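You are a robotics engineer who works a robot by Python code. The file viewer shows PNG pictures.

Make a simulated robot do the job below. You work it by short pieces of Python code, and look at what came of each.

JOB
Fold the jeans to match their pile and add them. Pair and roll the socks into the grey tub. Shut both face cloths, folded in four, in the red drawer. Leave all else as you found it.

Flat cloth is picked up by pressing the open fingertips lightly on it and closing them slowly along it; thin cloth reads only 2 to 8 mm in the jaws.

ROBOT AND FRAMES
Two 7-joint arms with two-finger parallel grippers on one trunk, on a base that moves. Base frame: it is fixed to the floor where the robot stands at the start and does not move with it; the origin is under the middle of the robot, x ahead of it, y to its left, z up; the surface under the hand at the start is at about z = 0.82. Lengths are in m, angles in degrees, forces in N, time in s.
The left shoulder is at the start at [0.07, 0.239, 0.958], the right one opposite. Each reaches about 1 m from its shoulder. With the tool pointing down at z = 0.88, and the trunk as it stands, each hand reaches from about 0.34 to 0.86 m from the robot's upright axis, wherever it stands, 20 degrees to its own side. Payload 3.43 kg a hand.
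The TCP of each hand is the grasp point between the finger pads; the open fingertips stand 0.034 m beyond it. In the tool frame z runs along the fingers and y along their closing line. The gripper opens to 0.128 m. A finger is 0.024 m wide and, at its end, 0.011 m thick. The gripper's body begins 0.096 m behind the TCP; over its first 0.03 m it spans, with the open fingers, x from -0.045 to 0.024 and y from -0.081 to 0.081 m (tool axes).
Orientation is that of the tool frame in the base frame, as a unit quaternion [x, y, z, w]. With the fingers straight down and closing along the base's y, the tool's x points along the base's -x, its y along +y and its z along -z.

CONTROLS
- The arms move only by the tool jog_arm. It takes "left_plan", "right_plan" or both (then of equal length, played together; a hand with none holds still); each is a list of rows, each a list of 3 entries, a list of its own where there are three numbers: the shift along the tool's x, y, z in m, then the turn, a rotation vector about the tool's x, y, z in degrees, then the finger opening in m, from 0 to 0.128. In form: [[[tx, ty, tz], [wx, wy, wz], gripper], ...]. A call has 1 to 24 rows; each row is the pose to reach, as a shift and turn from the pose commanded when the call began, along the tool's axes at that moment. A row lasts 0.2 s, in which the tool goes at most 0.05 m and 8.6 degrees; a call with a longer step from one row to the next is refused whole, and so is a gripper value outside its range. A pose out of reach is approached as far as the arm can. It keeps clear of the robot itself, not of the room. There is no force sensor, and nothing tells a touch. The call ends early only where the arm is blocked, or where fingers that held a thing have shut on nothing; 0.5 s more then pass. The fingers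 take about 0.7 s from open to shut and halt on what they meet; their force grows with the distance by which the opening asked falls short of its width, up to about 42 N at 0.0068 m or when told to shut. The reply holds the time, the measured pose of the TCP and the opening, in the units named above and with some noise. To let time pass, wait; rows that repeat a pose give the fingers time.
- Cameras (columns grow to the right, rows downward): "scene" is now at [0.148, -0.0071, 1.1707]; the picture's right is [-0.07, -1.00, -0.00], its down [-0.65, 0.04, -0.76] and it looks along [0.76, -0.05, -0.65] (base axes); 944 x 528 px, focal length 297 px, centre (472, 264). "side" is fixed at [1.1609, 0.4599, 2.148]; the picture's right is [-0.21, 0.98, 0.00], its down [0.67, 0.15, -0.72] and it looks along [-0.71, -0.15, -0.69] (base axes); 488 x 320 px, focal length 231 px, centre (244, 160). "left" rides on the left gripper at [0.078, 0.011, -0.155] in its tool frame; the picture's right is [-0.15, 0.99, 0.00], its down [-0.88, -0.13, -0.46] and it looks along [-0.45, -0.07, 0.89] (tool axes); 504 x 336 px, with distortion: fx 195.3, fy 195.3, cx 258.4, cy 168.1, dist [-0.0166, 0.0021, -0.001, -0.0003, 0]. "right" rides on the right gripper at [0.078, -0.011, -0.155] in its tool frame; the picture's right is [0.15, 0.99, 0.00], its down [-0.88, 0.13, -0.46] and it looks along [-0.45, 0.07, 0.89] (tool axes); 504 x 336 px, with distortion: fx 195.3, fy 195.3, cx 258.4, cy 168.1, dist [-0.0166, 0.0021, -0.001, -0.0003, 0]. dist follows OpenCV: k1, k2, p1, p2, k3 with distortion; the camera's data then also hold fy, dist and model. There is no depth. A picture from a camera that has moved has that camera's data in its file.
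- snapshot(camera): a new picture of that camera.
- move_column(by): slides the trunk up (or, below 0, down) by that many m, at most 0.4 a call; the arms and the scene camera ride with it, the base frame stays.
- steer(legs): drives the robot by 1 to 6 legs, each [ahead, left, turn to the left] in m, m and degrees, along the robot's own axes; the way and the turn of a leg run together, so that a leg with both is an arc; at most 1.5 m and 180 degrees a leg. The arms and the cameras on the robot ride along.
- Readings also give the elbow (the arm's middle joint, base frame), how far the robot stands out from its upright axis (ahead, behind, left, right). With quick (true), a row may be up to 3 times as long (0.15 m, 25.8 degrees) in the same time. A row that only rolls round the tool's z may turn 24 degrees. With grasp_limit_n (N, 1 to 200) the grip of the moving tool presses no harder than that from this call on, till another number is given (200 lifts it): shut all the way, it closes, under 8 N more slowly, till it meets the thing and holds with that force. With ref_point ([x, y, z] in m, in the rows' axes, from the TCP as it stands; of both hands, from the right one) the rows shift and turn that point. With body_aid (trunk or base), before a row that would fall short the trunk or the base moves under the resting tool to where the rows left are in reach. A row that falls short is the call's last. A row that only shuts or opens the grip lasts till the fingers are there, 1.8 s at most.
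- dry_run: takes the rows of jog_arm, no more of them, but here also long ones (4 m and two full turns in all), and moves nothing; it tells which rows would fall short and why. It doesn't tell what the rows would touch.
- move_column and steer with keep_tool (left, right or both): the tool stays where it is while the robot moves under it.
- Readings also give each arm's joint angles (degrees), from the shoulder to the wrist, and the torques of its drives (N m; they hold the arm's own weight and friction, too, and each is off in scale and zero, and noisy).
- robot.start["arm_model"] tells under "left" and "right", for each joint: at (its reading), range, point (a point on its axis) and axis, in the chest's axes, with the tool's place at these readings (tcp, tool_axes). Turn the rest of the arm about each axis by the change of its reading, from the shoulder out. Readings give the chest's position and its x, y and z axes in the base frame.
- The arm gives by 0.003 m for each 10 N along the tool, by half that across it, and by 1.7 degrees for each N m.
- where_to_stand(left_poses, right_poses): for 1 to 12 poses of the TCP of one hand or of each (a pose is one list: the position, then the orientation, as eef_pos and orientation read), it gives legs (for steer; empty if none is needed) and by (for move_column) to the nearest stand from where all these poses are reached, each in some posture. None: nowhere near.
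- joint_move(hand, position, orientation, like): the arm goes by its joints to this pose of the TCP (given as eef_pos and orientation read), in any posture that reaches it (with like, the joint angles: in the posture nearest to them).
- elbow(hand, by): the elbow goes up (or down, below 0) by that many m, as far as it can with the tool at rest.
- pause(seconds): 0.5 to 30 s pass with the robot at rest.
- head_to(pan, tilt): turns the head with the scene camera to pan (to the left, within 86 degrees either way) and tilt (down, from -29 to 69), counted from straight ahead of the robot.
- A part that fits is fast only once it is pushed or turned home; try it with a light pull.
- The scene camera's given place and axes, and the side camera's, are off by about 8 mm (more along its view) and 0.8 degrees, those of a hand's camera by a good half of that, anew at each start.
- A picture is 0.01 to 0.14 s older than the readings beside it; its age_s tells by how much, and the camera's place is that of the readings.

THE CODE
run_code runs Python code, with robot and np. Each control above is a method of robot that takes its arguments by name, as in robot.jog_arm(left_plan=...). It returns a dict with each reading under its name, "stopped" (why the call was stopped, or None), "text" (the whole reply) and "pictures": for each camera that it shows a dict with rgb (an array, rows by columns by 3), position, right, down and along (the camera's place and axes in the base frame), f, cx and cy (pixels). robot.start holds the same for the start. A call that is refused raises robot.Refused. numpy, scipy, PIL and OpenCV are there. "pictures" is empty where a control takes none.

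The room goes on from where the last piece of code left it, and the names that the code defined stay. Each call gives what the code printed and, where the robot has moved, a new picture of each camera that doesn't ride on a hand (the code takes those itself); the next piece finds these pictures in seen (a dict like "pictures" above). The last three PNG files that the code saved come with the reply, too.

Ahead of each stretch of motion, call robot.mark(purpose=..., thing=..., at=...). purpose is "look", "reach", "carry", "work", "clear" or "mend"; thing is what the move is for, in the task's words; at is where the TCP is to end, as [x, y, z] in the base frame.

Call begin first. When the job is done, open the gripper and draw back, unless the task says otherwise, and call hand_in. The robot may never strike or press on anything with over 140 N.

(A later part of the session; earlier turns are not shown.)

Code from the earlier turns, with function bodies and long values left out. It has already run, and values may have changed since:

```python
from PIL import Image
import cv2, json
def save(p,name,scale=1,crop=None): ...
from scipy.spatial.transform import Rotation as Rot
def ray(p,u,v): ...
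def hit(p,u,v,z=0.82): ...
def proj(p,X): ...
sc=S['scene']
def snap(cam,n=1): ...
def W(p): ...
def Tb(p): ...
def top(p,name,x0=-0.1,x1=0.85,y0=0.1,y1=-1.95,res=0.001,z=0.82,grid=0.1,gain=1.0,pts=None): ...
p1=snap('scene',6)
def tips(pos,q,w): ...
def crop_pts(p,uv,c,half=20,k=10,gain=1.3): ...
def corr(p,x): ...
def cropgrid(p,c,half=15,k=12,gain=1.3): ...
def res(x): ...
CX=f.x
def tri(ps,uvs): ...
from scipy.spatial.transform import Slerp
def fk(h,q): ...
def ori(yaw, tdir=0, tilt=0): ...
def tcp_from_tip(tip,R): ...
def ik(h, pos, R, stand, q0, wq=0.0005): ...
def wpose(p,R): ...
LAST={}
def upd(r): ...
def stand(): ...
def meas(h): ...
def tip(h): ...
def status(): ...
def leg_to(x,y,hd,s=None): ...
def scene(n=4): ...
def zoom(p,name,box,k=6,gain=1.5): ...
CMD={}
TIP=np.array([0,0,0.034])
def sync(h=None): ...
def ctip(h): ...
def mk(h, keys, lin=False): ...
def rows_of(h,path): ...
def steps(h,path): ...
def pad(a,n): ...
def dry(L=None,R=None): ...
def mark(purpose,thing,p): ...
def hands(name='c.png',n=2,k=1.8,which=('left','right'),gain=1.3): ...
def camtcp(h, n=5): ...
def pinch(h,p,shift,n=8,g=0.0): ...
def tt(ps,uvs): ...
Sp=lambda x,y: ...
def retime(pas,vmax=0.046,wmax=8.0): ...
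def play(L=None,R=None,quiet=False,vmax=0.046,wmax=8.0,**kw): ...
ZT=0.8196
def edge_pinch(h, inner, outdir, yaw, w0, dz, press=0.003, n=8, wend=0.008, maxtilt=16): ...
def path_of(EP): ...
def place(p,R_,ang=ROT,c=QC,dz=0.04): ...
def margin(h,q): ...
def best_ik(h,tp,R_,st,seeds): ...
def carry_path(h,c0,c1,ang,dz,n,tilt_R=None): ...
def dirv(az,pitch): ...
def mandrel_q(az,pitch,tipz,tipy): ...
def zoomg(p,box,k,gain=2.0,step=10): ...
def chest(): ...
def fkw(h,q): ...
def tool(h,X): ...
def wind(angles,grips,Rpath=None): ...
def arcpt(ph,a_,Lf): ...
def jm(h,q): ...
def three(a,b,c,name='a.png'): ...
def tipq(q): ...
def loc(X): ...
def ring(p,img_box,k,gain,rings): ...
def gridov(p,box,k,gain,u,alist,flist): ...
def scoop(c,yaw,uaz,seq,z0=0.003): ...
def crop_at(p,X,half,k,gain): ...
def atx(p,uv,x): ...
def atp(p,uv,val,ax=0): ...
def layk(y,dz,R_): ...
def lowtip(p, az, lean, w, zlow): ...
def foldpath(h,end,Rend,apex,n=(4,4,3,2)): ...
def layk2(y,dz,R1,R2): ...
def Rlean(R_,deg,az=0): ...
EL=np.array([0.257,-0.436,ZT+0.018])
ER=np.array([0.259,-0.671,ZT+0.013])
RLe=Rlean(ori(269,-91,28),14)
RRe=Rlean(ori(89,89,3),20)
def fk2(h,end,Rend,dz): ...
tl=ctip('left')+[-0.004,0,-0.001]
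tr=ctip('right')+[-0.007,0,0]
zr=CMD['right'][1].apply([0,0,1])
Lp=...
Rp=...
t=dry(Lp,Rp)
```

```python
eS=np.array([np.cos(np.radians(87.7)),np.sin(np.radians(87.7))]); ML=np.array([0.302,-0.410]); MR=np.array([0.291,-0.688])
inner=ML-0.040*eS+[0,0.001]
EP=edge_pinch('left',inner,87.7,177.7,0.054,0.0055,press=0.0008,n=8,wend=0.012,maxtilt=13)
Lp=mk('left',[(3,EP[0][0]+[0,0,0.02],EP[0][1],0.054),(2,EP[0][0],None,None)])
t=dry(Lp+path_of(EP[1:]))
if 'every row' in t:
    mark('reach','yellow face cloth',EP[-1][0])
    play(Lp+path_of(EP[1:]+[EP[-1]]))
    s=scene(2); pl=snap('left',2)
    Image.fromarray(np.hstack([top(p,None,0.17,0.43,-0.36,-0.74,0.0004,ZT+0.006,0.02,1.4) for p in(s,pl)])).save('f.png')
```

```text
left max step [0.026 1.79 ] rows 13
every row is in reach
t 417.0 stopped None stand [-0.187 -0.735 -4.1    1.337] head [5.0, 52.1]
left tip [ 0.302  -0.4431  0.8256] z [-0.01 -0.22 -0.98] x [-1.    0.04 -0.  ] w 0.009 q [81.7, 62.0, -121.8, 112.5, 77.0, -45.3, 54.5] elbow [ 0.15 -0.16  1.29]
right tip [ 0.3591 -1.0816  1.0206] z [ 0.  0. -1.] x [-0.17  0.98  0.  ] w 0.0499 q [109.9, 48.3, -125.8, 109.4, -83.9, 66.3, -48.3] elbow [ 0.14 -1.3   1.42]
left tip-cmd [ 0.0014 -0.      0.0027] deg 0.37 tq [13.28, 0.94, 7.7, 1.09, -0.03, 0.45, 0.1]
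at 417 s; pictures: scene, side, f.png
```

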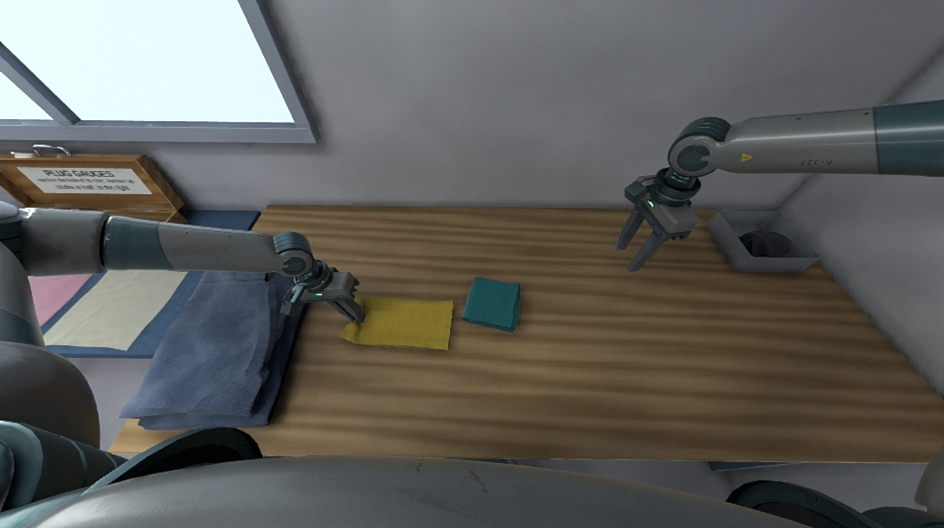

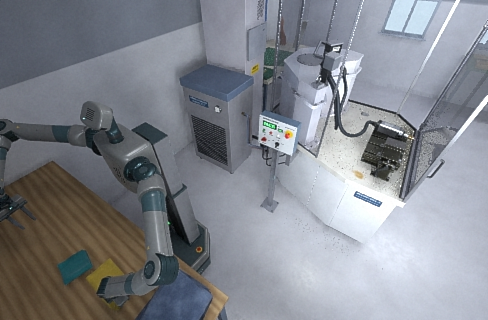

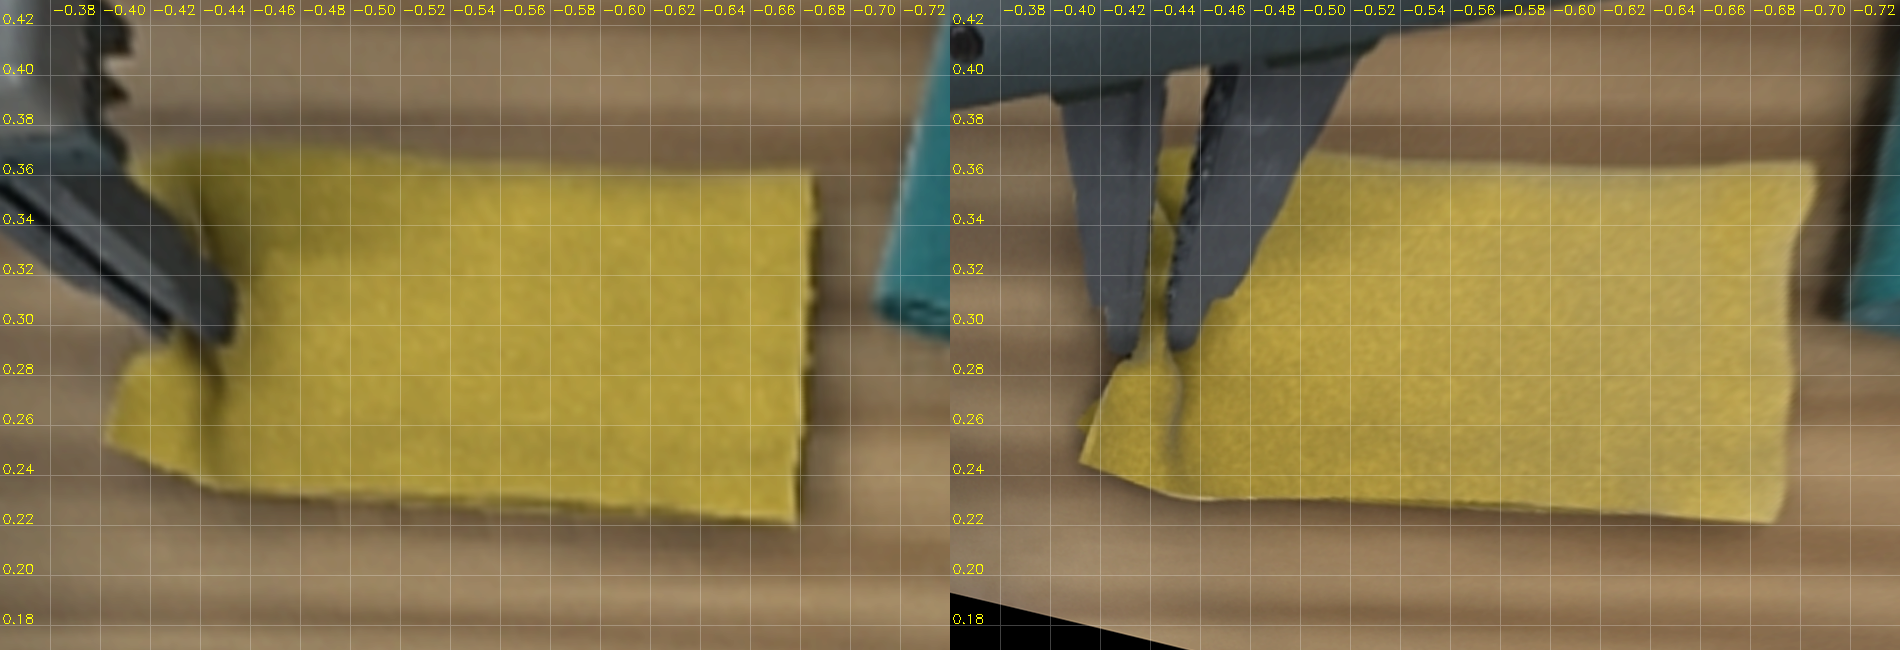

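```python
EL=np.array([0.292,-0.652,ZT+0.023])
Lp=foldpath('left',EL,ori(177.7,87.7,30),0.088)
t=dry(Lp)
if 'every row' in t:
    mark('work','fold the yellow face cloth in four',EL)
    play(Lp)
    s=scene(3); pl=snap('left',3)
    Image.fromarray(np.hstack([top(p,None,0.17,0.43,-0.50,-0.76,0.0003,ZT+0.008,0.02,1.4) for p in(s,pl)])).save('f.png')
```

```text
left max step [0.031 4.73 ] rows 14
every row is in reach
t 421.1 stopped None stand [-0.187 -0.735 -4.1    1.338] head [5.0, 52.1]
left tip [ 0.293  -0.6539  0.8422] z [ 0.02  0.5  -0.86] x [-1.    0.04 -0.  ] w 0.007 q [81.6, 7.8, -122.5, 101.1, 78.9, -88.8, 100.3] elbow [ 0.32 -0.5   1.26]
right tip [ 0.3593 -1.0829  1.0199] z [ 0.  0. -1.] x [-0.17  0.98  0.  ] w 0.0499 q [110.0, 48.3, -125.8, 109.6, -84.0, 66.3, -48.1] elbow [ 0.14 -1.3   1.42]
left tip-cmd [ 0.001  -0.0019 -0.0004] deg 0.31 tq [22.51, 0.54, 8.1, 0.22, -0.04, -0.58, -0.02]
at 421 s; pictures: scene, side, f.png
```

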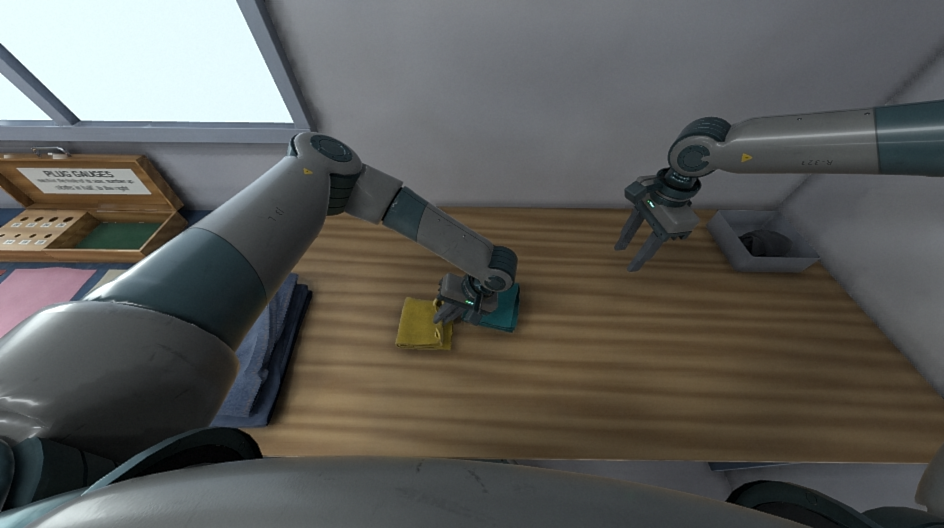

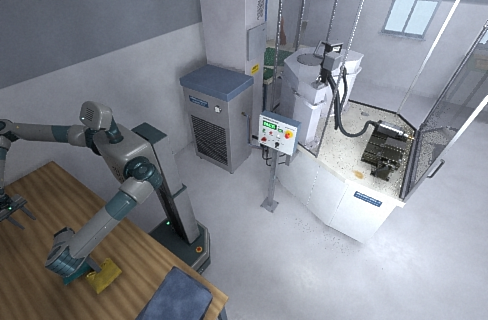

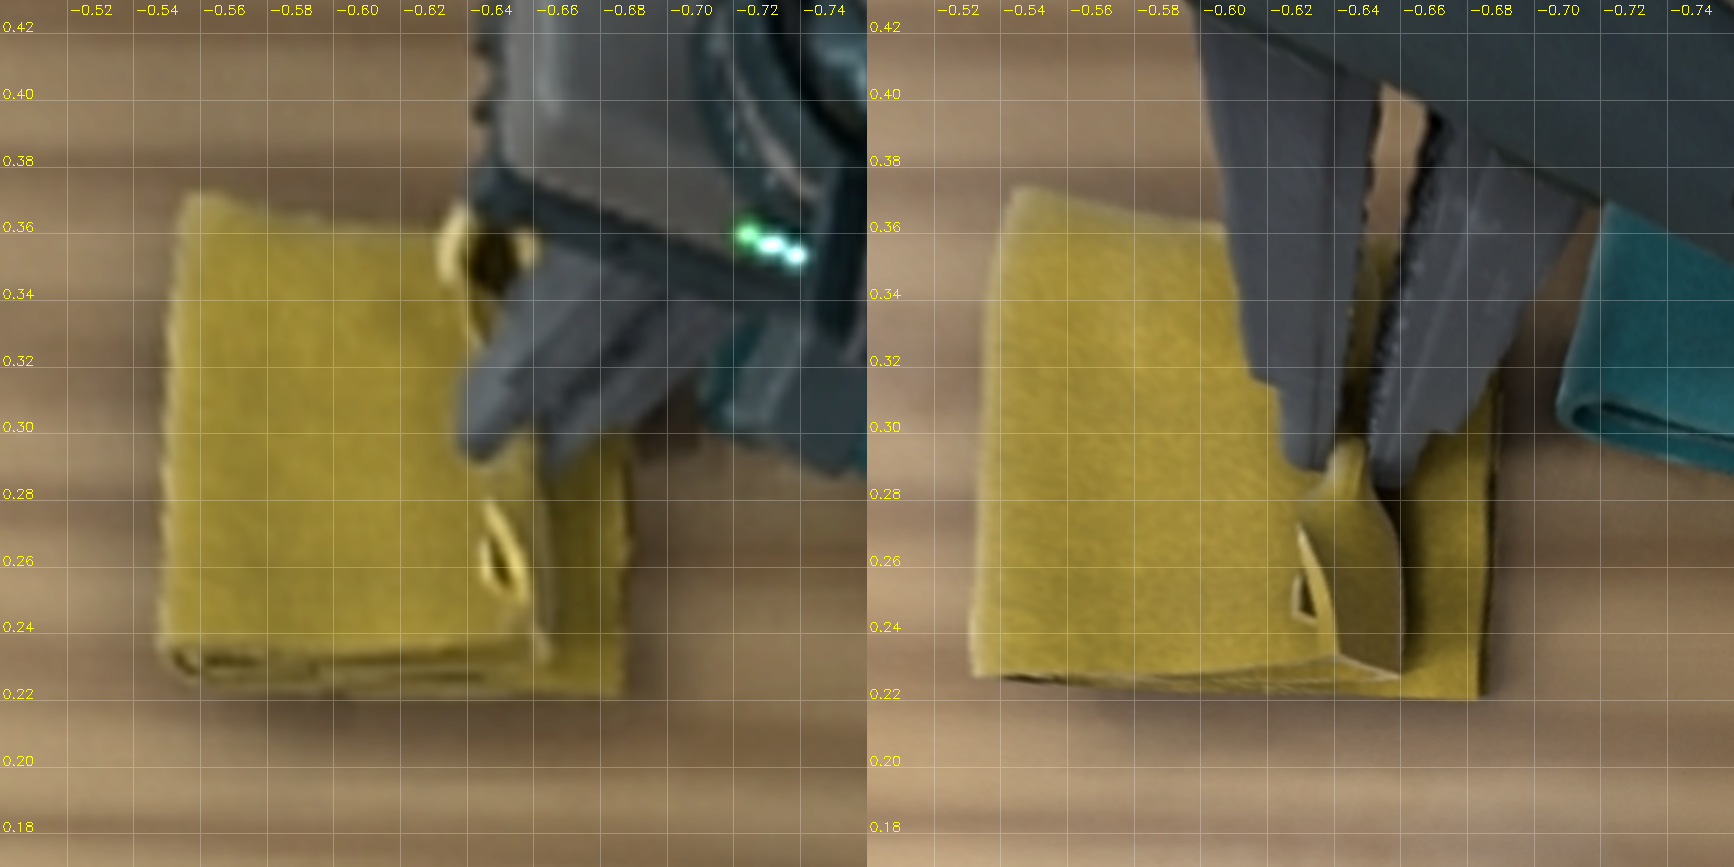

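```python
E3=np.r_[eS,0]; t0=ctip('left'); t1=t0-0.002*E3+[-0.001,0,-0.002]
Lp=mk('left',[(1,t1,None,None),(3,t1+[0,0,0.004]-0.003*E3,ori(177.7,87.7,24),0.028),(4,t1+[0,0,0.022]-0.045*E3,ori(177.7,87.7,16),0.028),(4,t1+[-0.04,0,0.10]-0.04*E3,ori(177.7,87.7,0),0.04)])
t=dry(Lp)
if 'every row' in t:
    mark('clear','yellow face cloth',t1+[-0.04,0,0.10]-0.04*E3)
    play(Lp)
    s=scene(3); pl=snap('left',3)
    Image.fromarray(np.hstack([top(p,None,0.17,0.47,-0.50,-0.90,0.0004,ZT+0.012,0.02,1.4) for p in(s,pl)])).save('f.png')
    zoom(pl,'e.png',(0,0,504,336),2.5,1.4)
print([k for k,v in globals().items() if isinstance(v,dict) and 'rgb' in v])
```

```text
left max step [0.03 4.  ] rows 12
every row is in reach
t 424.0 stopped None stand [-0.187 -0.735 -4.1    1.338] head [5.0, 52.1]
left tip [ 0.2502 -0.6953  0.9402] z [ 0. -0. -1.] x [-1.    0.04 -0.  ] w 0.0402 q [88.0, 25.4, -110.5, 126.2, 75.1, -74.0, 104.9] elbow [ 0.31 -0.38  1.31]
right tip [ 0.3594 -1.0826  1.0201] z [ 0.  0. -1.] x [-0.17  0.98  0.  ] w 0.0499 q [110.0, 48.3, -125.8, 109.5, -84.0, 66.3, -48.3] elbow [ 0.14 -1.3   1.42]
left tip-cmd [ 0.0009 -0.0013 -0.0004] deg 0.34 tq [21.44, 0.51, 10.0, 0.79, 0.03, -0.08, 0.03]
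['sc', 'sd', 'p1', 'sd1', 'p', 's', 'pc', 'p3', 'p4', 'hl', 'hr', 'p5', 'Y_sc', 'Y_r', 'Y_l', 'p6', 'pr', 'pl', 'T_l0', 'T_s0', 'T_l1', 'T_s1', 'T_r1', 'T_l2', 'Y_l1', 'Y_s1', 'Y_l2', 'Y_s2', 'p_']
at 424 s; pictures: scene, side, f.png, e.png
```

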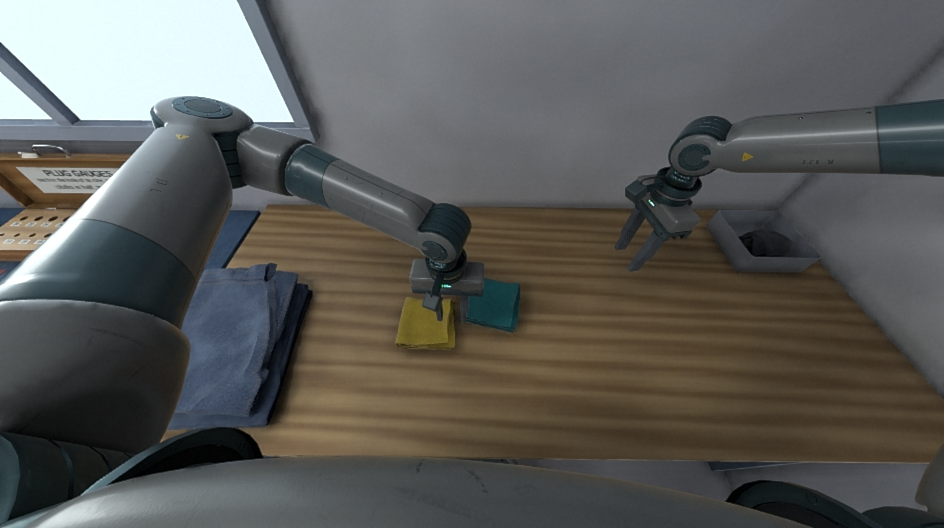

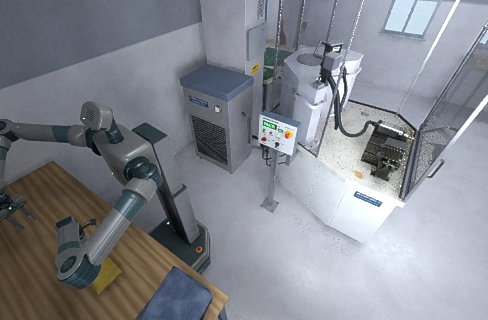

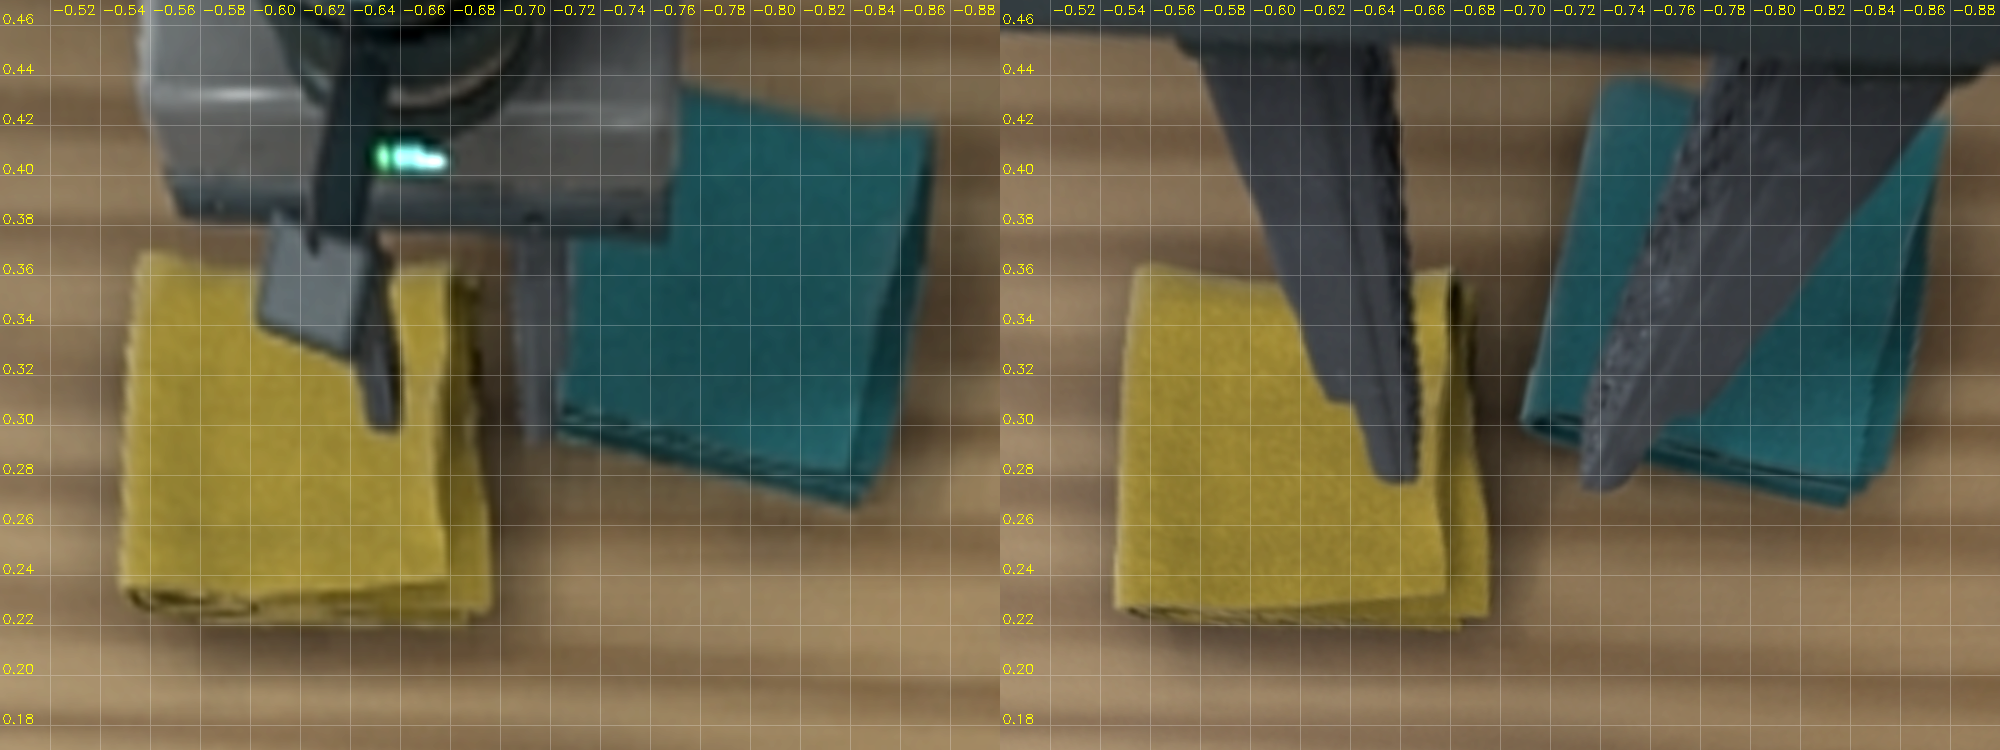

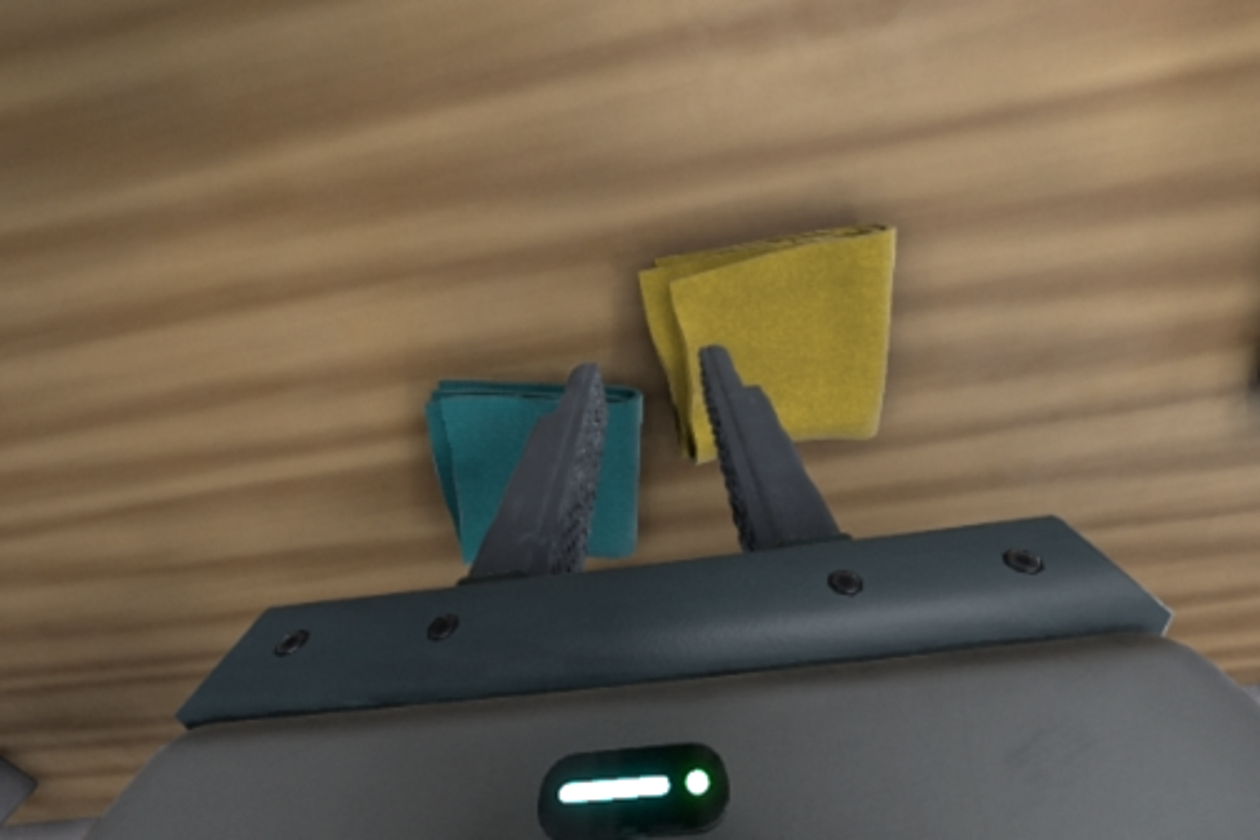

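```python
for k in['sc','p1','p','pc','p3','p4','p5','p6','hl','hr','Y_sc','T_s1']:
    print(k,Tb(globals()[k]['position']).round(3),globals()[k]['rgb'].shape)
def front(p,x,y0=0.02,y1=-0.66,z0=0.60,z1=0.86,res=0.0005,gain=1.6):
    ys=np.arange(y0,y1,-res); zs=np.arange(z1,z0,-res); YY,ZZ=np.meshgrid(ys,zs)
    P=W(np.stack([np.full(YY.size,x),YY.ravel(),ZZ.ravel()],1)); uv,zc=proj(p,P); uv[zc<0.01]=-10
    im=cv2.remap(p['rgb'],uv[:,0].reshape(YY.shape).astype(np.float32),uv[:,1].reshape(YY.shape).astype(np.float32),cv2.INTER_CUBIC)
    im=np.clip(im*gain,0,255).astype(np.uint8); ov=im.copy()
    for z in np.arange(np.ceil(z0/0.02)*0.02,z1,0.02): r_=int((z1-z)/res); cv2.line(ov,(0,r_),(im.shape[1],r_),(255,255,255),1)
    for y in np.arange(np.ceil(y1/0.05)*0.05,y0,0.05): c=int((y0-y)/res); cv2.line(ov,(c,0),(c,im.shape[0]),(255,255,255),1)
    im=cv2.addWeighted(ov,0.2,im,0.8,0)
    for z in np.arange(np.ceil(z0/0.02)*0.02,z1,0.02): cv2.putText(im,'%.2f'%z,(2,int((z1-z)/res)-2),0,0.45,(255,255,0),1)
    for y in np.arange(np.ceil(y1/0.05)*0.05,y0,0.05): cv2.putText(im,'%.2f'%y,(int((y0-y)/res)+2,14),0,0.45,(255,255,0),1)
    return im
Image.fromarray(np.vstack([front(corr(sc,CX),0.02),front(corr(p1,CX),0.02)])).save('f.png')
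zoom(sc,'e.png',(0,0,944,528),1.5,1.3)
```

```text
sc [-0.518 -0.53   1.171] (528, 944, 3)
p1 [-0.513 -0.572  1.551] (528, 944, 3)
p [-0.061 -0.734  1.537] (528, 944, 3)
pc [-0.525 -0.564  1.551] (528, 944, 3)
p3 [-0.077 -0.921  1.463] (528, 944, 3)
p4 [-0.197 -0.92   1.463] (528, 944, 3)
p5 [-0.129 -0.48   1.463] (528, 944, 3)
p6 [-0.062 -1.061  1.536] (528, 944, 3)
hl [ 0.348 -1.023  1.022] (336, 504, 3)
hr [ 0.327 -1.297  1.288] (336, 504, 3)
Y_sc [-0.129 -0.48   1.463] (528, 944, 3)
T_s1 [-0.065 -0.607  1.535] (528, 944, 3)
at 424 s; pictures: f.png, e.png
```

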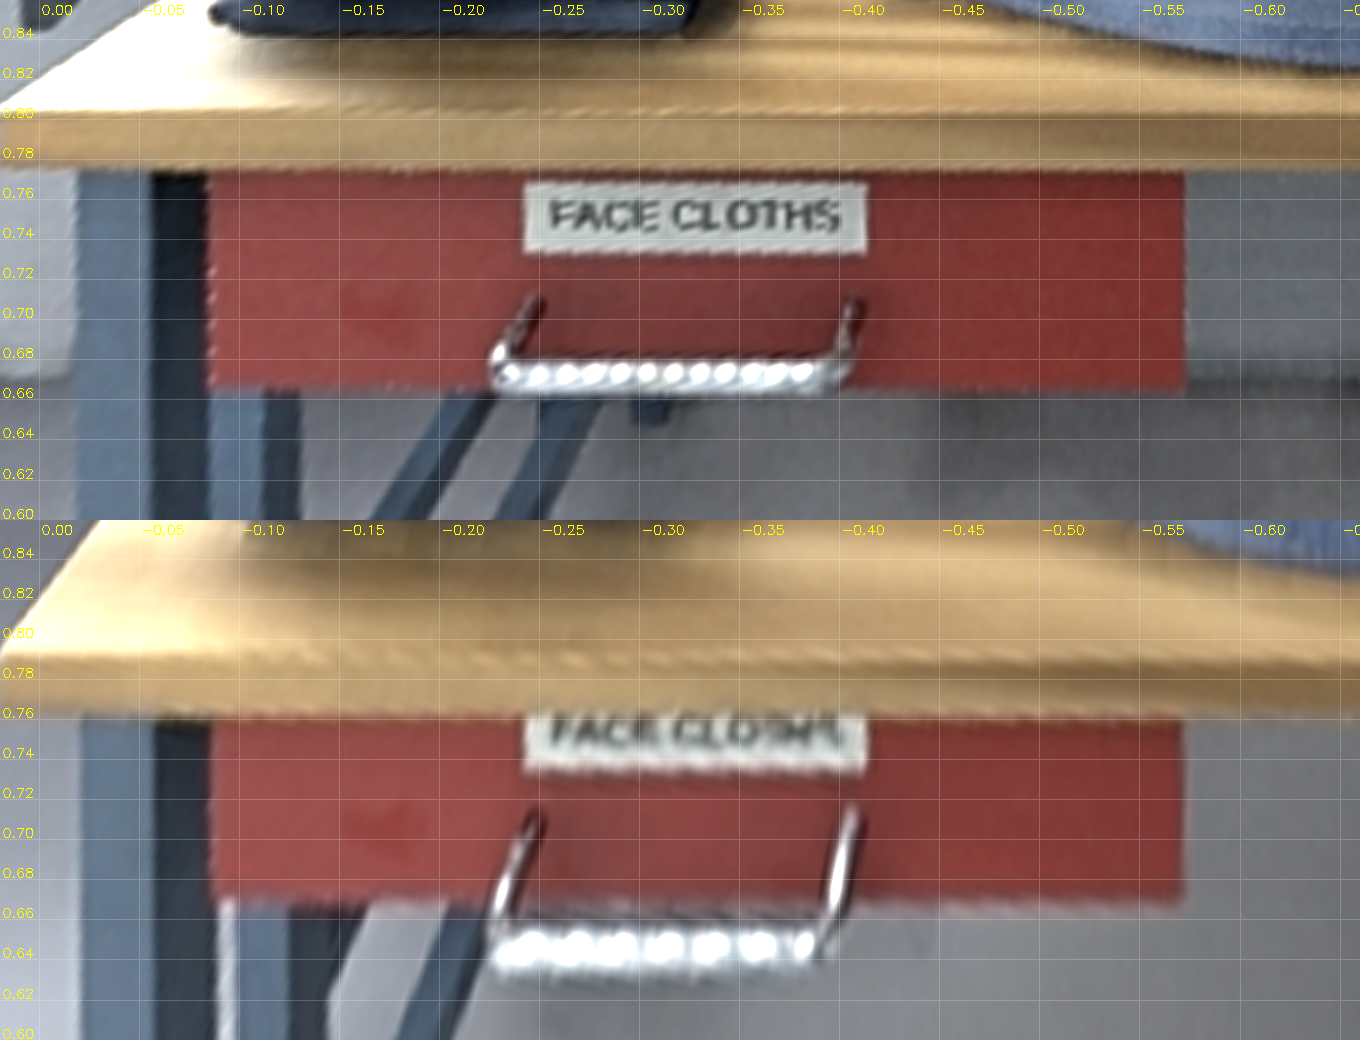

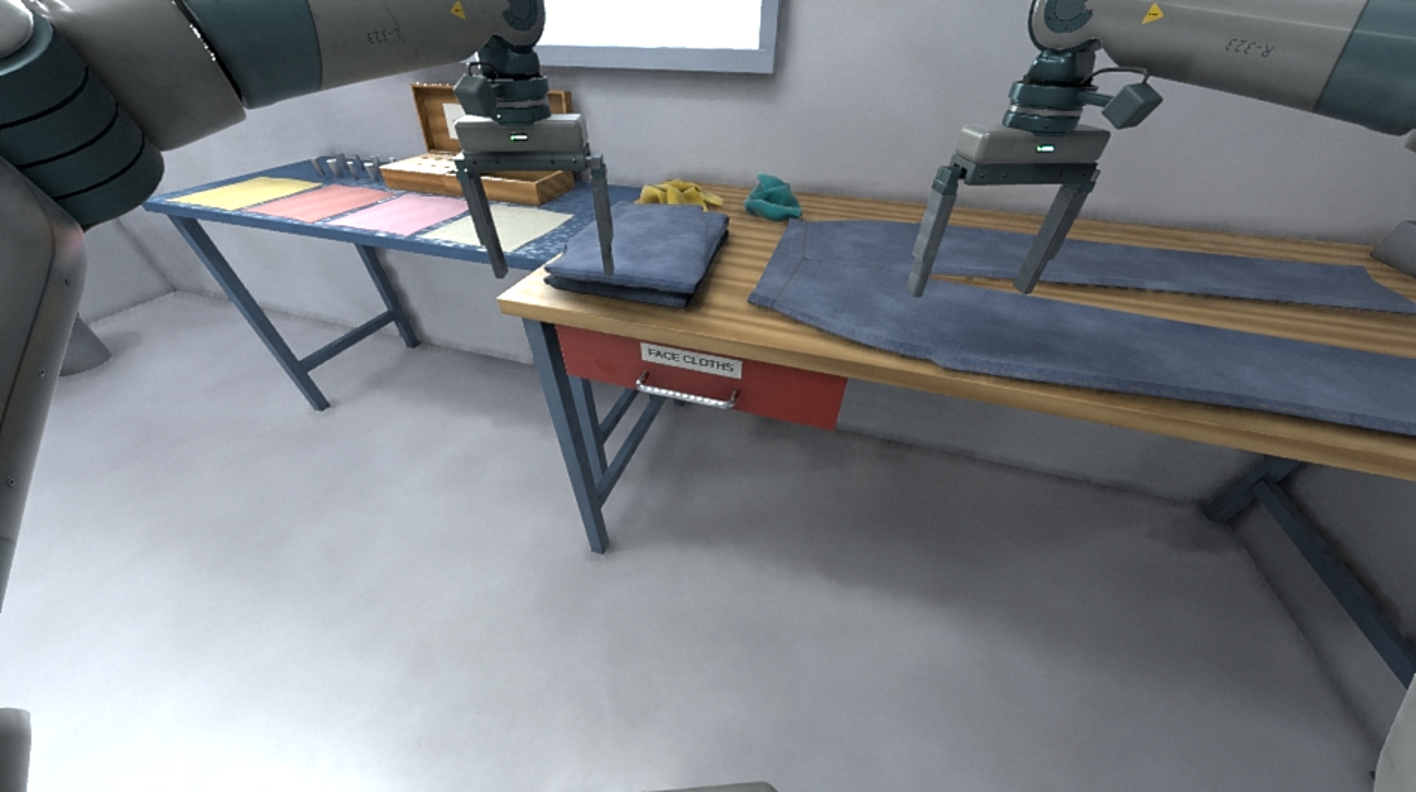

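```python
BAR=np.array([-0.018,-0.328,0.709])
def hpose(pull,lean,yaw): R_=ori(yaw,0,lean); return BAR+[-pull,0,0]+0.014*R_.apply([0,0,1]),R_
def scan(stx,yawh,verbose=False):
    poses=[('hover',np.array([-0.12,-0.36,0.90]),ori(yawh,0,15)),('h0',)+hpose(0,30,yawh),('h1',)+hpose(0.12,18,yawh),('h2',)+hpose(0.25,10,yawh),
           ('up',np.array([-0.2,-0.35,0.95]),ori((yawh+180)/2)),('Y',np.array([0.30,-0.58,0.83]),ori(178,-92,13)),('d1',np.array([-0.11,-0.42,0.86]),ori(180)),('d1b',np.array([-0.11,-0.36,0.69]),ori(180,-90,20)),('d2',np.array([-0.11,-0.16,0.69]),ori(180,-90,20)),('T',np.array([0.365,-0.755,0.83]),ori(168,-102,13))]
    out=[]; worst=999
    for nm,tp,R_ in poses:
        best=None
        for q0 in([85,50,-115,120,75,-65,40],[60,90,-120,120,30,-60,0],[40,70,-100,110,40,-70,-60]):
            q,e,ea,el=ik('left',tp-R_.apply(TIP),R_,stx,np.array(q0,float)); m=margin('left',q)-1000*e-3*ea
            if best is None or m>best[0]: best=(m,q,el)
        worst=min(worst,best[0]); out.append((nm,round(best[0]),best[1].round(0),best[2].round(2)))
    if verbose:
        for o_ in out: print('   ',*o_)
    return round(worst),[o_[1] for o_ in out]
print(scan(stand(),90,True))
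for stx in([-0.25,-0.82,0,1.30],[-0.28,-0.82,10,1.25],[-0.30,-0.80,0,1.25],[-0.22,-0.85,15,1.28]):
    print(stx,scan(stx,90))
sd=snap('side',3); zoom(sd,'e.png',(100,90,240,290),5,1.3)
```

```text
    hover -76 [  21.   93. -144.  141.  -70.  -61.   42.] [-0.1  -0.07  1.33]
    h0 24 [   5.   72. -105.  120.  -45.  -63.   35.] [-0.07 -0.11  1.17]
    h1 22 [  -2.   72. -109.  122.  -43.  -64.   35.] [-0.09 -0.1   1.17]
    h2 27 [ -11.   67. -114.  117.  -48.  -67.   41.] [-0.13 -0.12  1.15]
    up -98 [  56.  144. -144.  141.   67.  -17.  -55.] [-0.38 -0.21  1.5 ]
    Y 30 [  72.   48. -109.  114.   68.  -55.   74.] [ 0.21 -0.23  1.24]
    d1 -112 [-63.  89. -32. 141. -11. -35. 100.] [-0.09 -0.07  1.3 ]
    d1b 26 [ -2.  79. -92. 118. -15. -19. 107.] [-0.08 -0.09  1.23]
    d2 11 [  36.   85. -136.   91.   36.   19.   59.] [-0.06 -0.08  1.28]
    T 46 [ 64.  24. -91.  94.  72. -69.  62.] [ 0.27 -0.38  1.16]
(-112, [-76, 24, 22, 27, -98, 30, -112, 26, 11, 46])
[-0.25, -0.82, 0, 1.3] (-75, [-57, 25, 21, 23, -69, 41, -75, 30, 5, 44])
[-0.28, -0.82, 10, 1.25] (-79, [-74, 19, 13, 12, -79, 43, -72, 26, 43, 33])
[-0.3, -0.8, 0, 1.25] (-93, [-88, 16, 12, 12, -93, 46, -90, 23, 30, 43])
[-0.22, -0.85, 15, 1.28] (-60, [-48, 25, 20, 21, -56, 45, -60, 32, 42, 35])
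at 424 s; pictures: e.png
```

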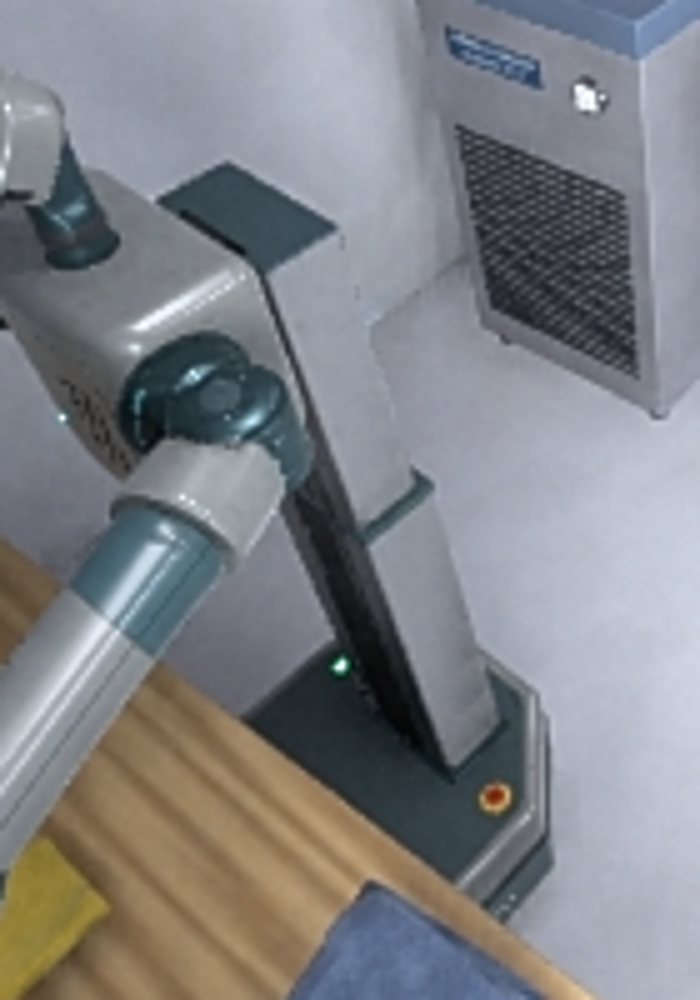

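```python
import time
t_=time.time()
for stx in([-0.19,-1.0,0,1.338],[-0.19,-1.0,15,1.338],[-0.22,-1.0,25,1.338],[-0.19,-0.95,10,1.40],[-0.19,-0.92,0,1.44],[-0.19,-1.05,20,1.30]):
    print(stx,scan(stx,90), round(time.time()-t_,1))
print(scan([-0.19,-1.0,12,1.338],90,True))
```

```text
[-0.19, -1.0, 0, 1.338] (-17, [23, 24, 21, 10, 22, 44, 15, 3, -17, 48]) 1.7
[-0.19, -1.0, 15, 1.338] (-14, [21, 46, 29, 30, 19, 50, 15, 43, -14, 45]) 3.5
[-0.22, -1.0, 25, 1.338] (-25, [23, 42, 42, 39, 20, 45, 20, 61, -25, 32]) 5.3
[-0.19, -0.95, 10, 1.4] (-6, [19, 49, 53, 32, 15, 52, 15, 38, -6, 50]) 7.9
[-0.19, -0.92, 0, 1.44] (-10, [4, 31, 37, 24, 15, 50, 16, 13, -10, 54]) 10.4
[-0.19, -1.05, 20, 1.3] (-39, [27, 35, 34, 54, 26, 44, 21, 48, -39, 45]) 12.2
    hover 21 [ 30. 115. -95. 123.  62. -12. -75.] [-0.34 -0.37  1.47]
    h0 53 [  19.   83.  -94.   90.   97.   14. -108.] [-0.24 -0.33  1.26]
    h1 38 [  25.   87. -109.   94.  -77.  -12.   66.] [-0.25 -0.33  1.29]
    h2 26 [  23.   89. -121.   92.  -87.  -18.   75.] [-0.26 -0.33  1.3 ]
    up 19 [  56.  125. -101.  125.   83.  -47.  -56.] [-0.43 -0.43  1.45]
    Y 52 [ 67.  52. -94.  91.  87. -63.  24.] [ 0.02 -0.39  1.22]
    d1 15 [  67.  106. -116.  129.   60.  -50.   21.] [-0.35 -0.36  1.36]
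    d1b 35 [ 21.  82. -89.  81. 129. -34. -48.] [-0.23 -0.33  1.25]
    d2 -13 [ 25.  60. -77.  10. 137. -72. -81.] [-0.14 -0.38  1.12]
    T 46 [ 66.  31. -91.  86.  82. -69.  30.] [ 0.13 -0.49  1.19]
(-13, [21, 53, 38, 26, 19, 52, 15, 35, -13, 46])
at 424 s; pictures: none, as the robot has not moved
```

```python
def chain(stx,verbose=False):
    K=[('Y+',np.array([0.25,-0.60,0.96]),ori(178)),('mid',np.array([0.02,-0.44,0.96]),ori(140)),('hover',np.array([-0.10,-0.34,0.86]),ori(95,0,22)),('h0',)+hpose(0,28,90),('h1',)+hpose(0.12,18,90),('h2',)+hpose(0.25,12,90),
       ('up',np.array([-0.26,-0.34,0.90]),ori(110)),('mid',np.array([0.02,-0.48,0.96]),ori(160)),('Y',np.array([0.30,-0.58,0.83]),ori(178,-92,13)),('Yup',np.array([0.10,-0.54,1.0]),ori(180)),('d1',np.array([-0.11,-0.50,0.96]),ori(180)),('d1a',np.array([-0.11,-0.52,0.80]),ori(180)),('d1b',np.array([-0.11,-0.42,0.69]),ori(180,-90,15)),('d1c',np.array([-0.11,-0.40,0.88]),ori(180)),('T',np.array([0.365,-0.755,0.83]),ori(168,-102,13)),('Tup',np.array([0.10,-0.55,1.0]),ori(175)),('d2',np.array([-0.11,-0.36,0.92]),ori(180)),('d2b',np.array([-0.11,-0.24,0.69]),ori(180,-90,10))]
    q=np.array([85,50,-105,110,80,-70,40.]); ms=[];q6=[]
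    for nm,tp,R_ in K:
        q0=q.copy(); q0[2]=0.5*q0[2]-50
        q,e,ea,el=ik('left',tp-R_.apply(TIP),R_,stx,q0); m=margin('left',q)-1000*e-3*ea; ms.append(round(m)); q6.append(round(q[5]))
        if verbose: print('   ',nm,round(m),q.round(0),el.round(2))
    return min(ms),max(q6),ms
for stx in([-0.20,-1.02,15,1.338],[-0.20,-1.02,15,1.22],[-0.20,-1.05,15,1.15],[-0.22,-1.05,25,1.20],[-0.25,-1.03,25,1.15],[-0.2,-1.03,30,1.20]):
    print(stx,chain(stx))
chain([-0.22,-1.05,25,1.20],True)
```

```text
[-0.2, -1.02, 15, 1.338] (-17, 13, [33, 18, 26, 27, 29, 27, 28, 12, 42, 13, -17, 12, 51, 20, 41, 12, 24, 38])
[-0.2, -1.02, 15, 1.22] (-33, -14, [29, 15, 21, 5, 15, 14, 16, 9, 36, 12, -33, -17, 36, 13, 33, 11, 19, 30])
[-0.2, -1.05, 15, 1.15] (-17, -38, [23, 12, 21, 11, 22, 17, 15, 14, 32, 11, -1, -17, 35, 17, 31, 11, 14, 25])
[-0.22, -1.05, 25, 1.2] (5, -20, [28, 24, 30, 28, 33, 32, 28, 19, 33, 18, 5, 6, 38, 22, 36, 20, 26, 44])
[-0.25, -1.03, 25, 1.15] (3, -28, [24, 19, 26, 30, 35, 34, 24, 15, 31, 17, 6, 3, 37, 20, 33, 19, 19, 40])
[-0.2, -1.03, 30, 1.2] (3, -22, [29, 25, 27, 32, 35, 35, 25, 19, 34, 20, 3, 4, 40, 19, 33, 22, 26, 45])
    Y+ 28 [ 98.  39. -97.  99.  96. -87.  33.] [-0.05 -0.44  1.24]
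    mid 24 [100.  76. -98. 117.  93. -91. -24.] [-0.31 -0.38  1.22]
    hover 30 [  99.  105. -111.  114.   89.  -58. -102.] [-0.51 -0.46  1.18]
    h0 28 [  76.   84. -119.   97.   91.  -20. -106.] [-0.38 -0.39  1.17]
    h1 33 [  70.   94. -114.  102.   89.  -30. -110.] [-0.44 -0.42  1.19]
    h2 32 [  65.  103. -115.  102.   95.  -30. -124.] [-0.5  -0.45  1.22]
    up 28 [ 60. 114. -78. 116.  94. -71. -92.] [-0.54 -0.49  1.28]
    mid 19 [ 84.  74. -79. 123.  92. -96.   3.] [-0.3  -0.38  1.19]
    Y 33 [ 78.  35. -86.  77.  94. -82.  14.] [-0.03 -0.45  1.13]
    Yup 18 [ 96.  60. -86. 119.  97. -97.  34.] [-0.2  -0.38  1.23]
    d1 5 [ 97.  93. -91. 139.  95. -95.  21.] [-0.43 -0.41  1.2 ]
    d1a 6 [  82.   88. -110.  138.   69.  -72.   28.] [-0.4  -0.4   1.18]
    d1b 38 [  70.   83. -109.  101.   96.  -54.  -13.] [-0.37 -0.39  1.16]
    d1c 22 [ 81.  94. -90. 122.  86. -82.   3.] [-0.44 -0.42  1.2 ]
    T 36 [ 81.  16. -92.  73.  96. -79.  18.] [ 0.08 -0.55  1.14]
    Tup 20 [ 99.  60. -90. 120.  98. -95.  30.] [-0.19 -0.38  1.24]
    d2 26 [ 96.  94. -98. 115.  89. -89.  -4.] [-0.44 -0.42  1.2 ]
    d2b 44 [  67.   75. -103.   67.  108.  -62.  -40.] [-0.32 -0.38  1.14]
at 424 s; pictures: none, as the robot has not moved
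```

```python
import inspect
status()
```

```text
t 424.0 stopped None stand [-0.187 -0.735 -4.1    1.338] head [5.0, 52.1]
left tip [ 0.2502 -0.6953  0.9402] z [ 0. -0. -1.] x [-1.    0.04 -0.  ] w 0.0402 q [88.0, 25.4, -110.5, 126.2, 75.1, -74.0, 104.9] elbow [ 0.31 -0.38  1.31]
right tip [ 0.3594 -1.0826  1.0201] z [ 0.  0. -1.] x [-0.17  0.98  0.  ] w 0.0499 q [110.0, 48.3, -125.8, 109.5, -84.0, 66.3, -48.3] elbow [ 0.14 -1.3   1.42]
at 424 s; pictures: none, as the robot has not moved
```

```python
ps=scene(2); pd=snap('side',3)
zoom(ps,'a.png',(0,0,944,528),1.6); zoom(pd,'b.png',(0,0,488,320),3)
print(robot.start['text'][:3000])
print(LAST.keys())
print({k:v for k,v in LAST.items() if 'stand' in k or 'reach' in k or 'out' in k})
```

```text
time: 0.0
left_eef_pos: [0.7052, 0.1574, 0.9472]
left_orientation: [0.0, 1.0, 0.001, -0.001]
left_grip_width: 0.1279
left_joint angles: [116.6, 21.6, -103.7, 67.2, -66.2, 96.5, -136.0]
left_joint torques: [27.12, -1.26, 9.39, -4.18, -0.07, -0.02, 0.0]
left_elbow: [0.44, 0.368, 1.135]
right_eef_pos: [0.6192, -0.3633, 0.9488]
right_orientation: [0.0, 1.0, 0.0, -0.002]
right_grip_width: 0.1279
right_joint angles: [125.1, 47.7, -109.9, 86.8, -67.5, 98.2, -143.4]
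right_joint torques: [20.08, -9.59, 8.44, -2.87, -0.13, 0.0, -0.01]
right_elbow: [0.331, -0.536, 1.128]
trunk travel left (down, up): [-0.438, 0.502]
robot x, y, heading: [0.0039, 0.0015, -0.0]
stands out: [0.76, 0.3, 0.45, 0.62]
chest position: [0.0043, -0.0008, 0.9577]
chest axes: [[1.0, 0.0, -0.0045], [0.0, 1.0, 0.0008], [0.0045, -0.0008, 1.0]]
head pan, tilt: [-3.8, 40.1]
dict_keys(['stopped', 'time', 'left_eef_pos', 'left_orientation', 'left_grip_width', 'left_joint angles', 'left_joint torques', 'left_elbow', 'right_eef_pos', 'right_orientation', 'right_grip_width', 'right_joint angles', 'right_joint torques', 'right_elbow', 'trunk travel left (down, up)', 'robot x, y, heading', 'stands out', 'chest position', 'chest axes', 'head pan, tilt', "left joints allow a turn about the tool's z of", "right joints allow a turn about the tool's z of", 'stopped in row 6 (left hand)', 'cut short'])
{'stands out': [0.64, 0.3, 0.47, 0.63], "left joints allow a turn about the tool's z of": [280.0, -70.0], "right joints allow a turn about the tool's z of": [220.0, -120.0]}
at 424 s; pictures: a.png, b.png
```

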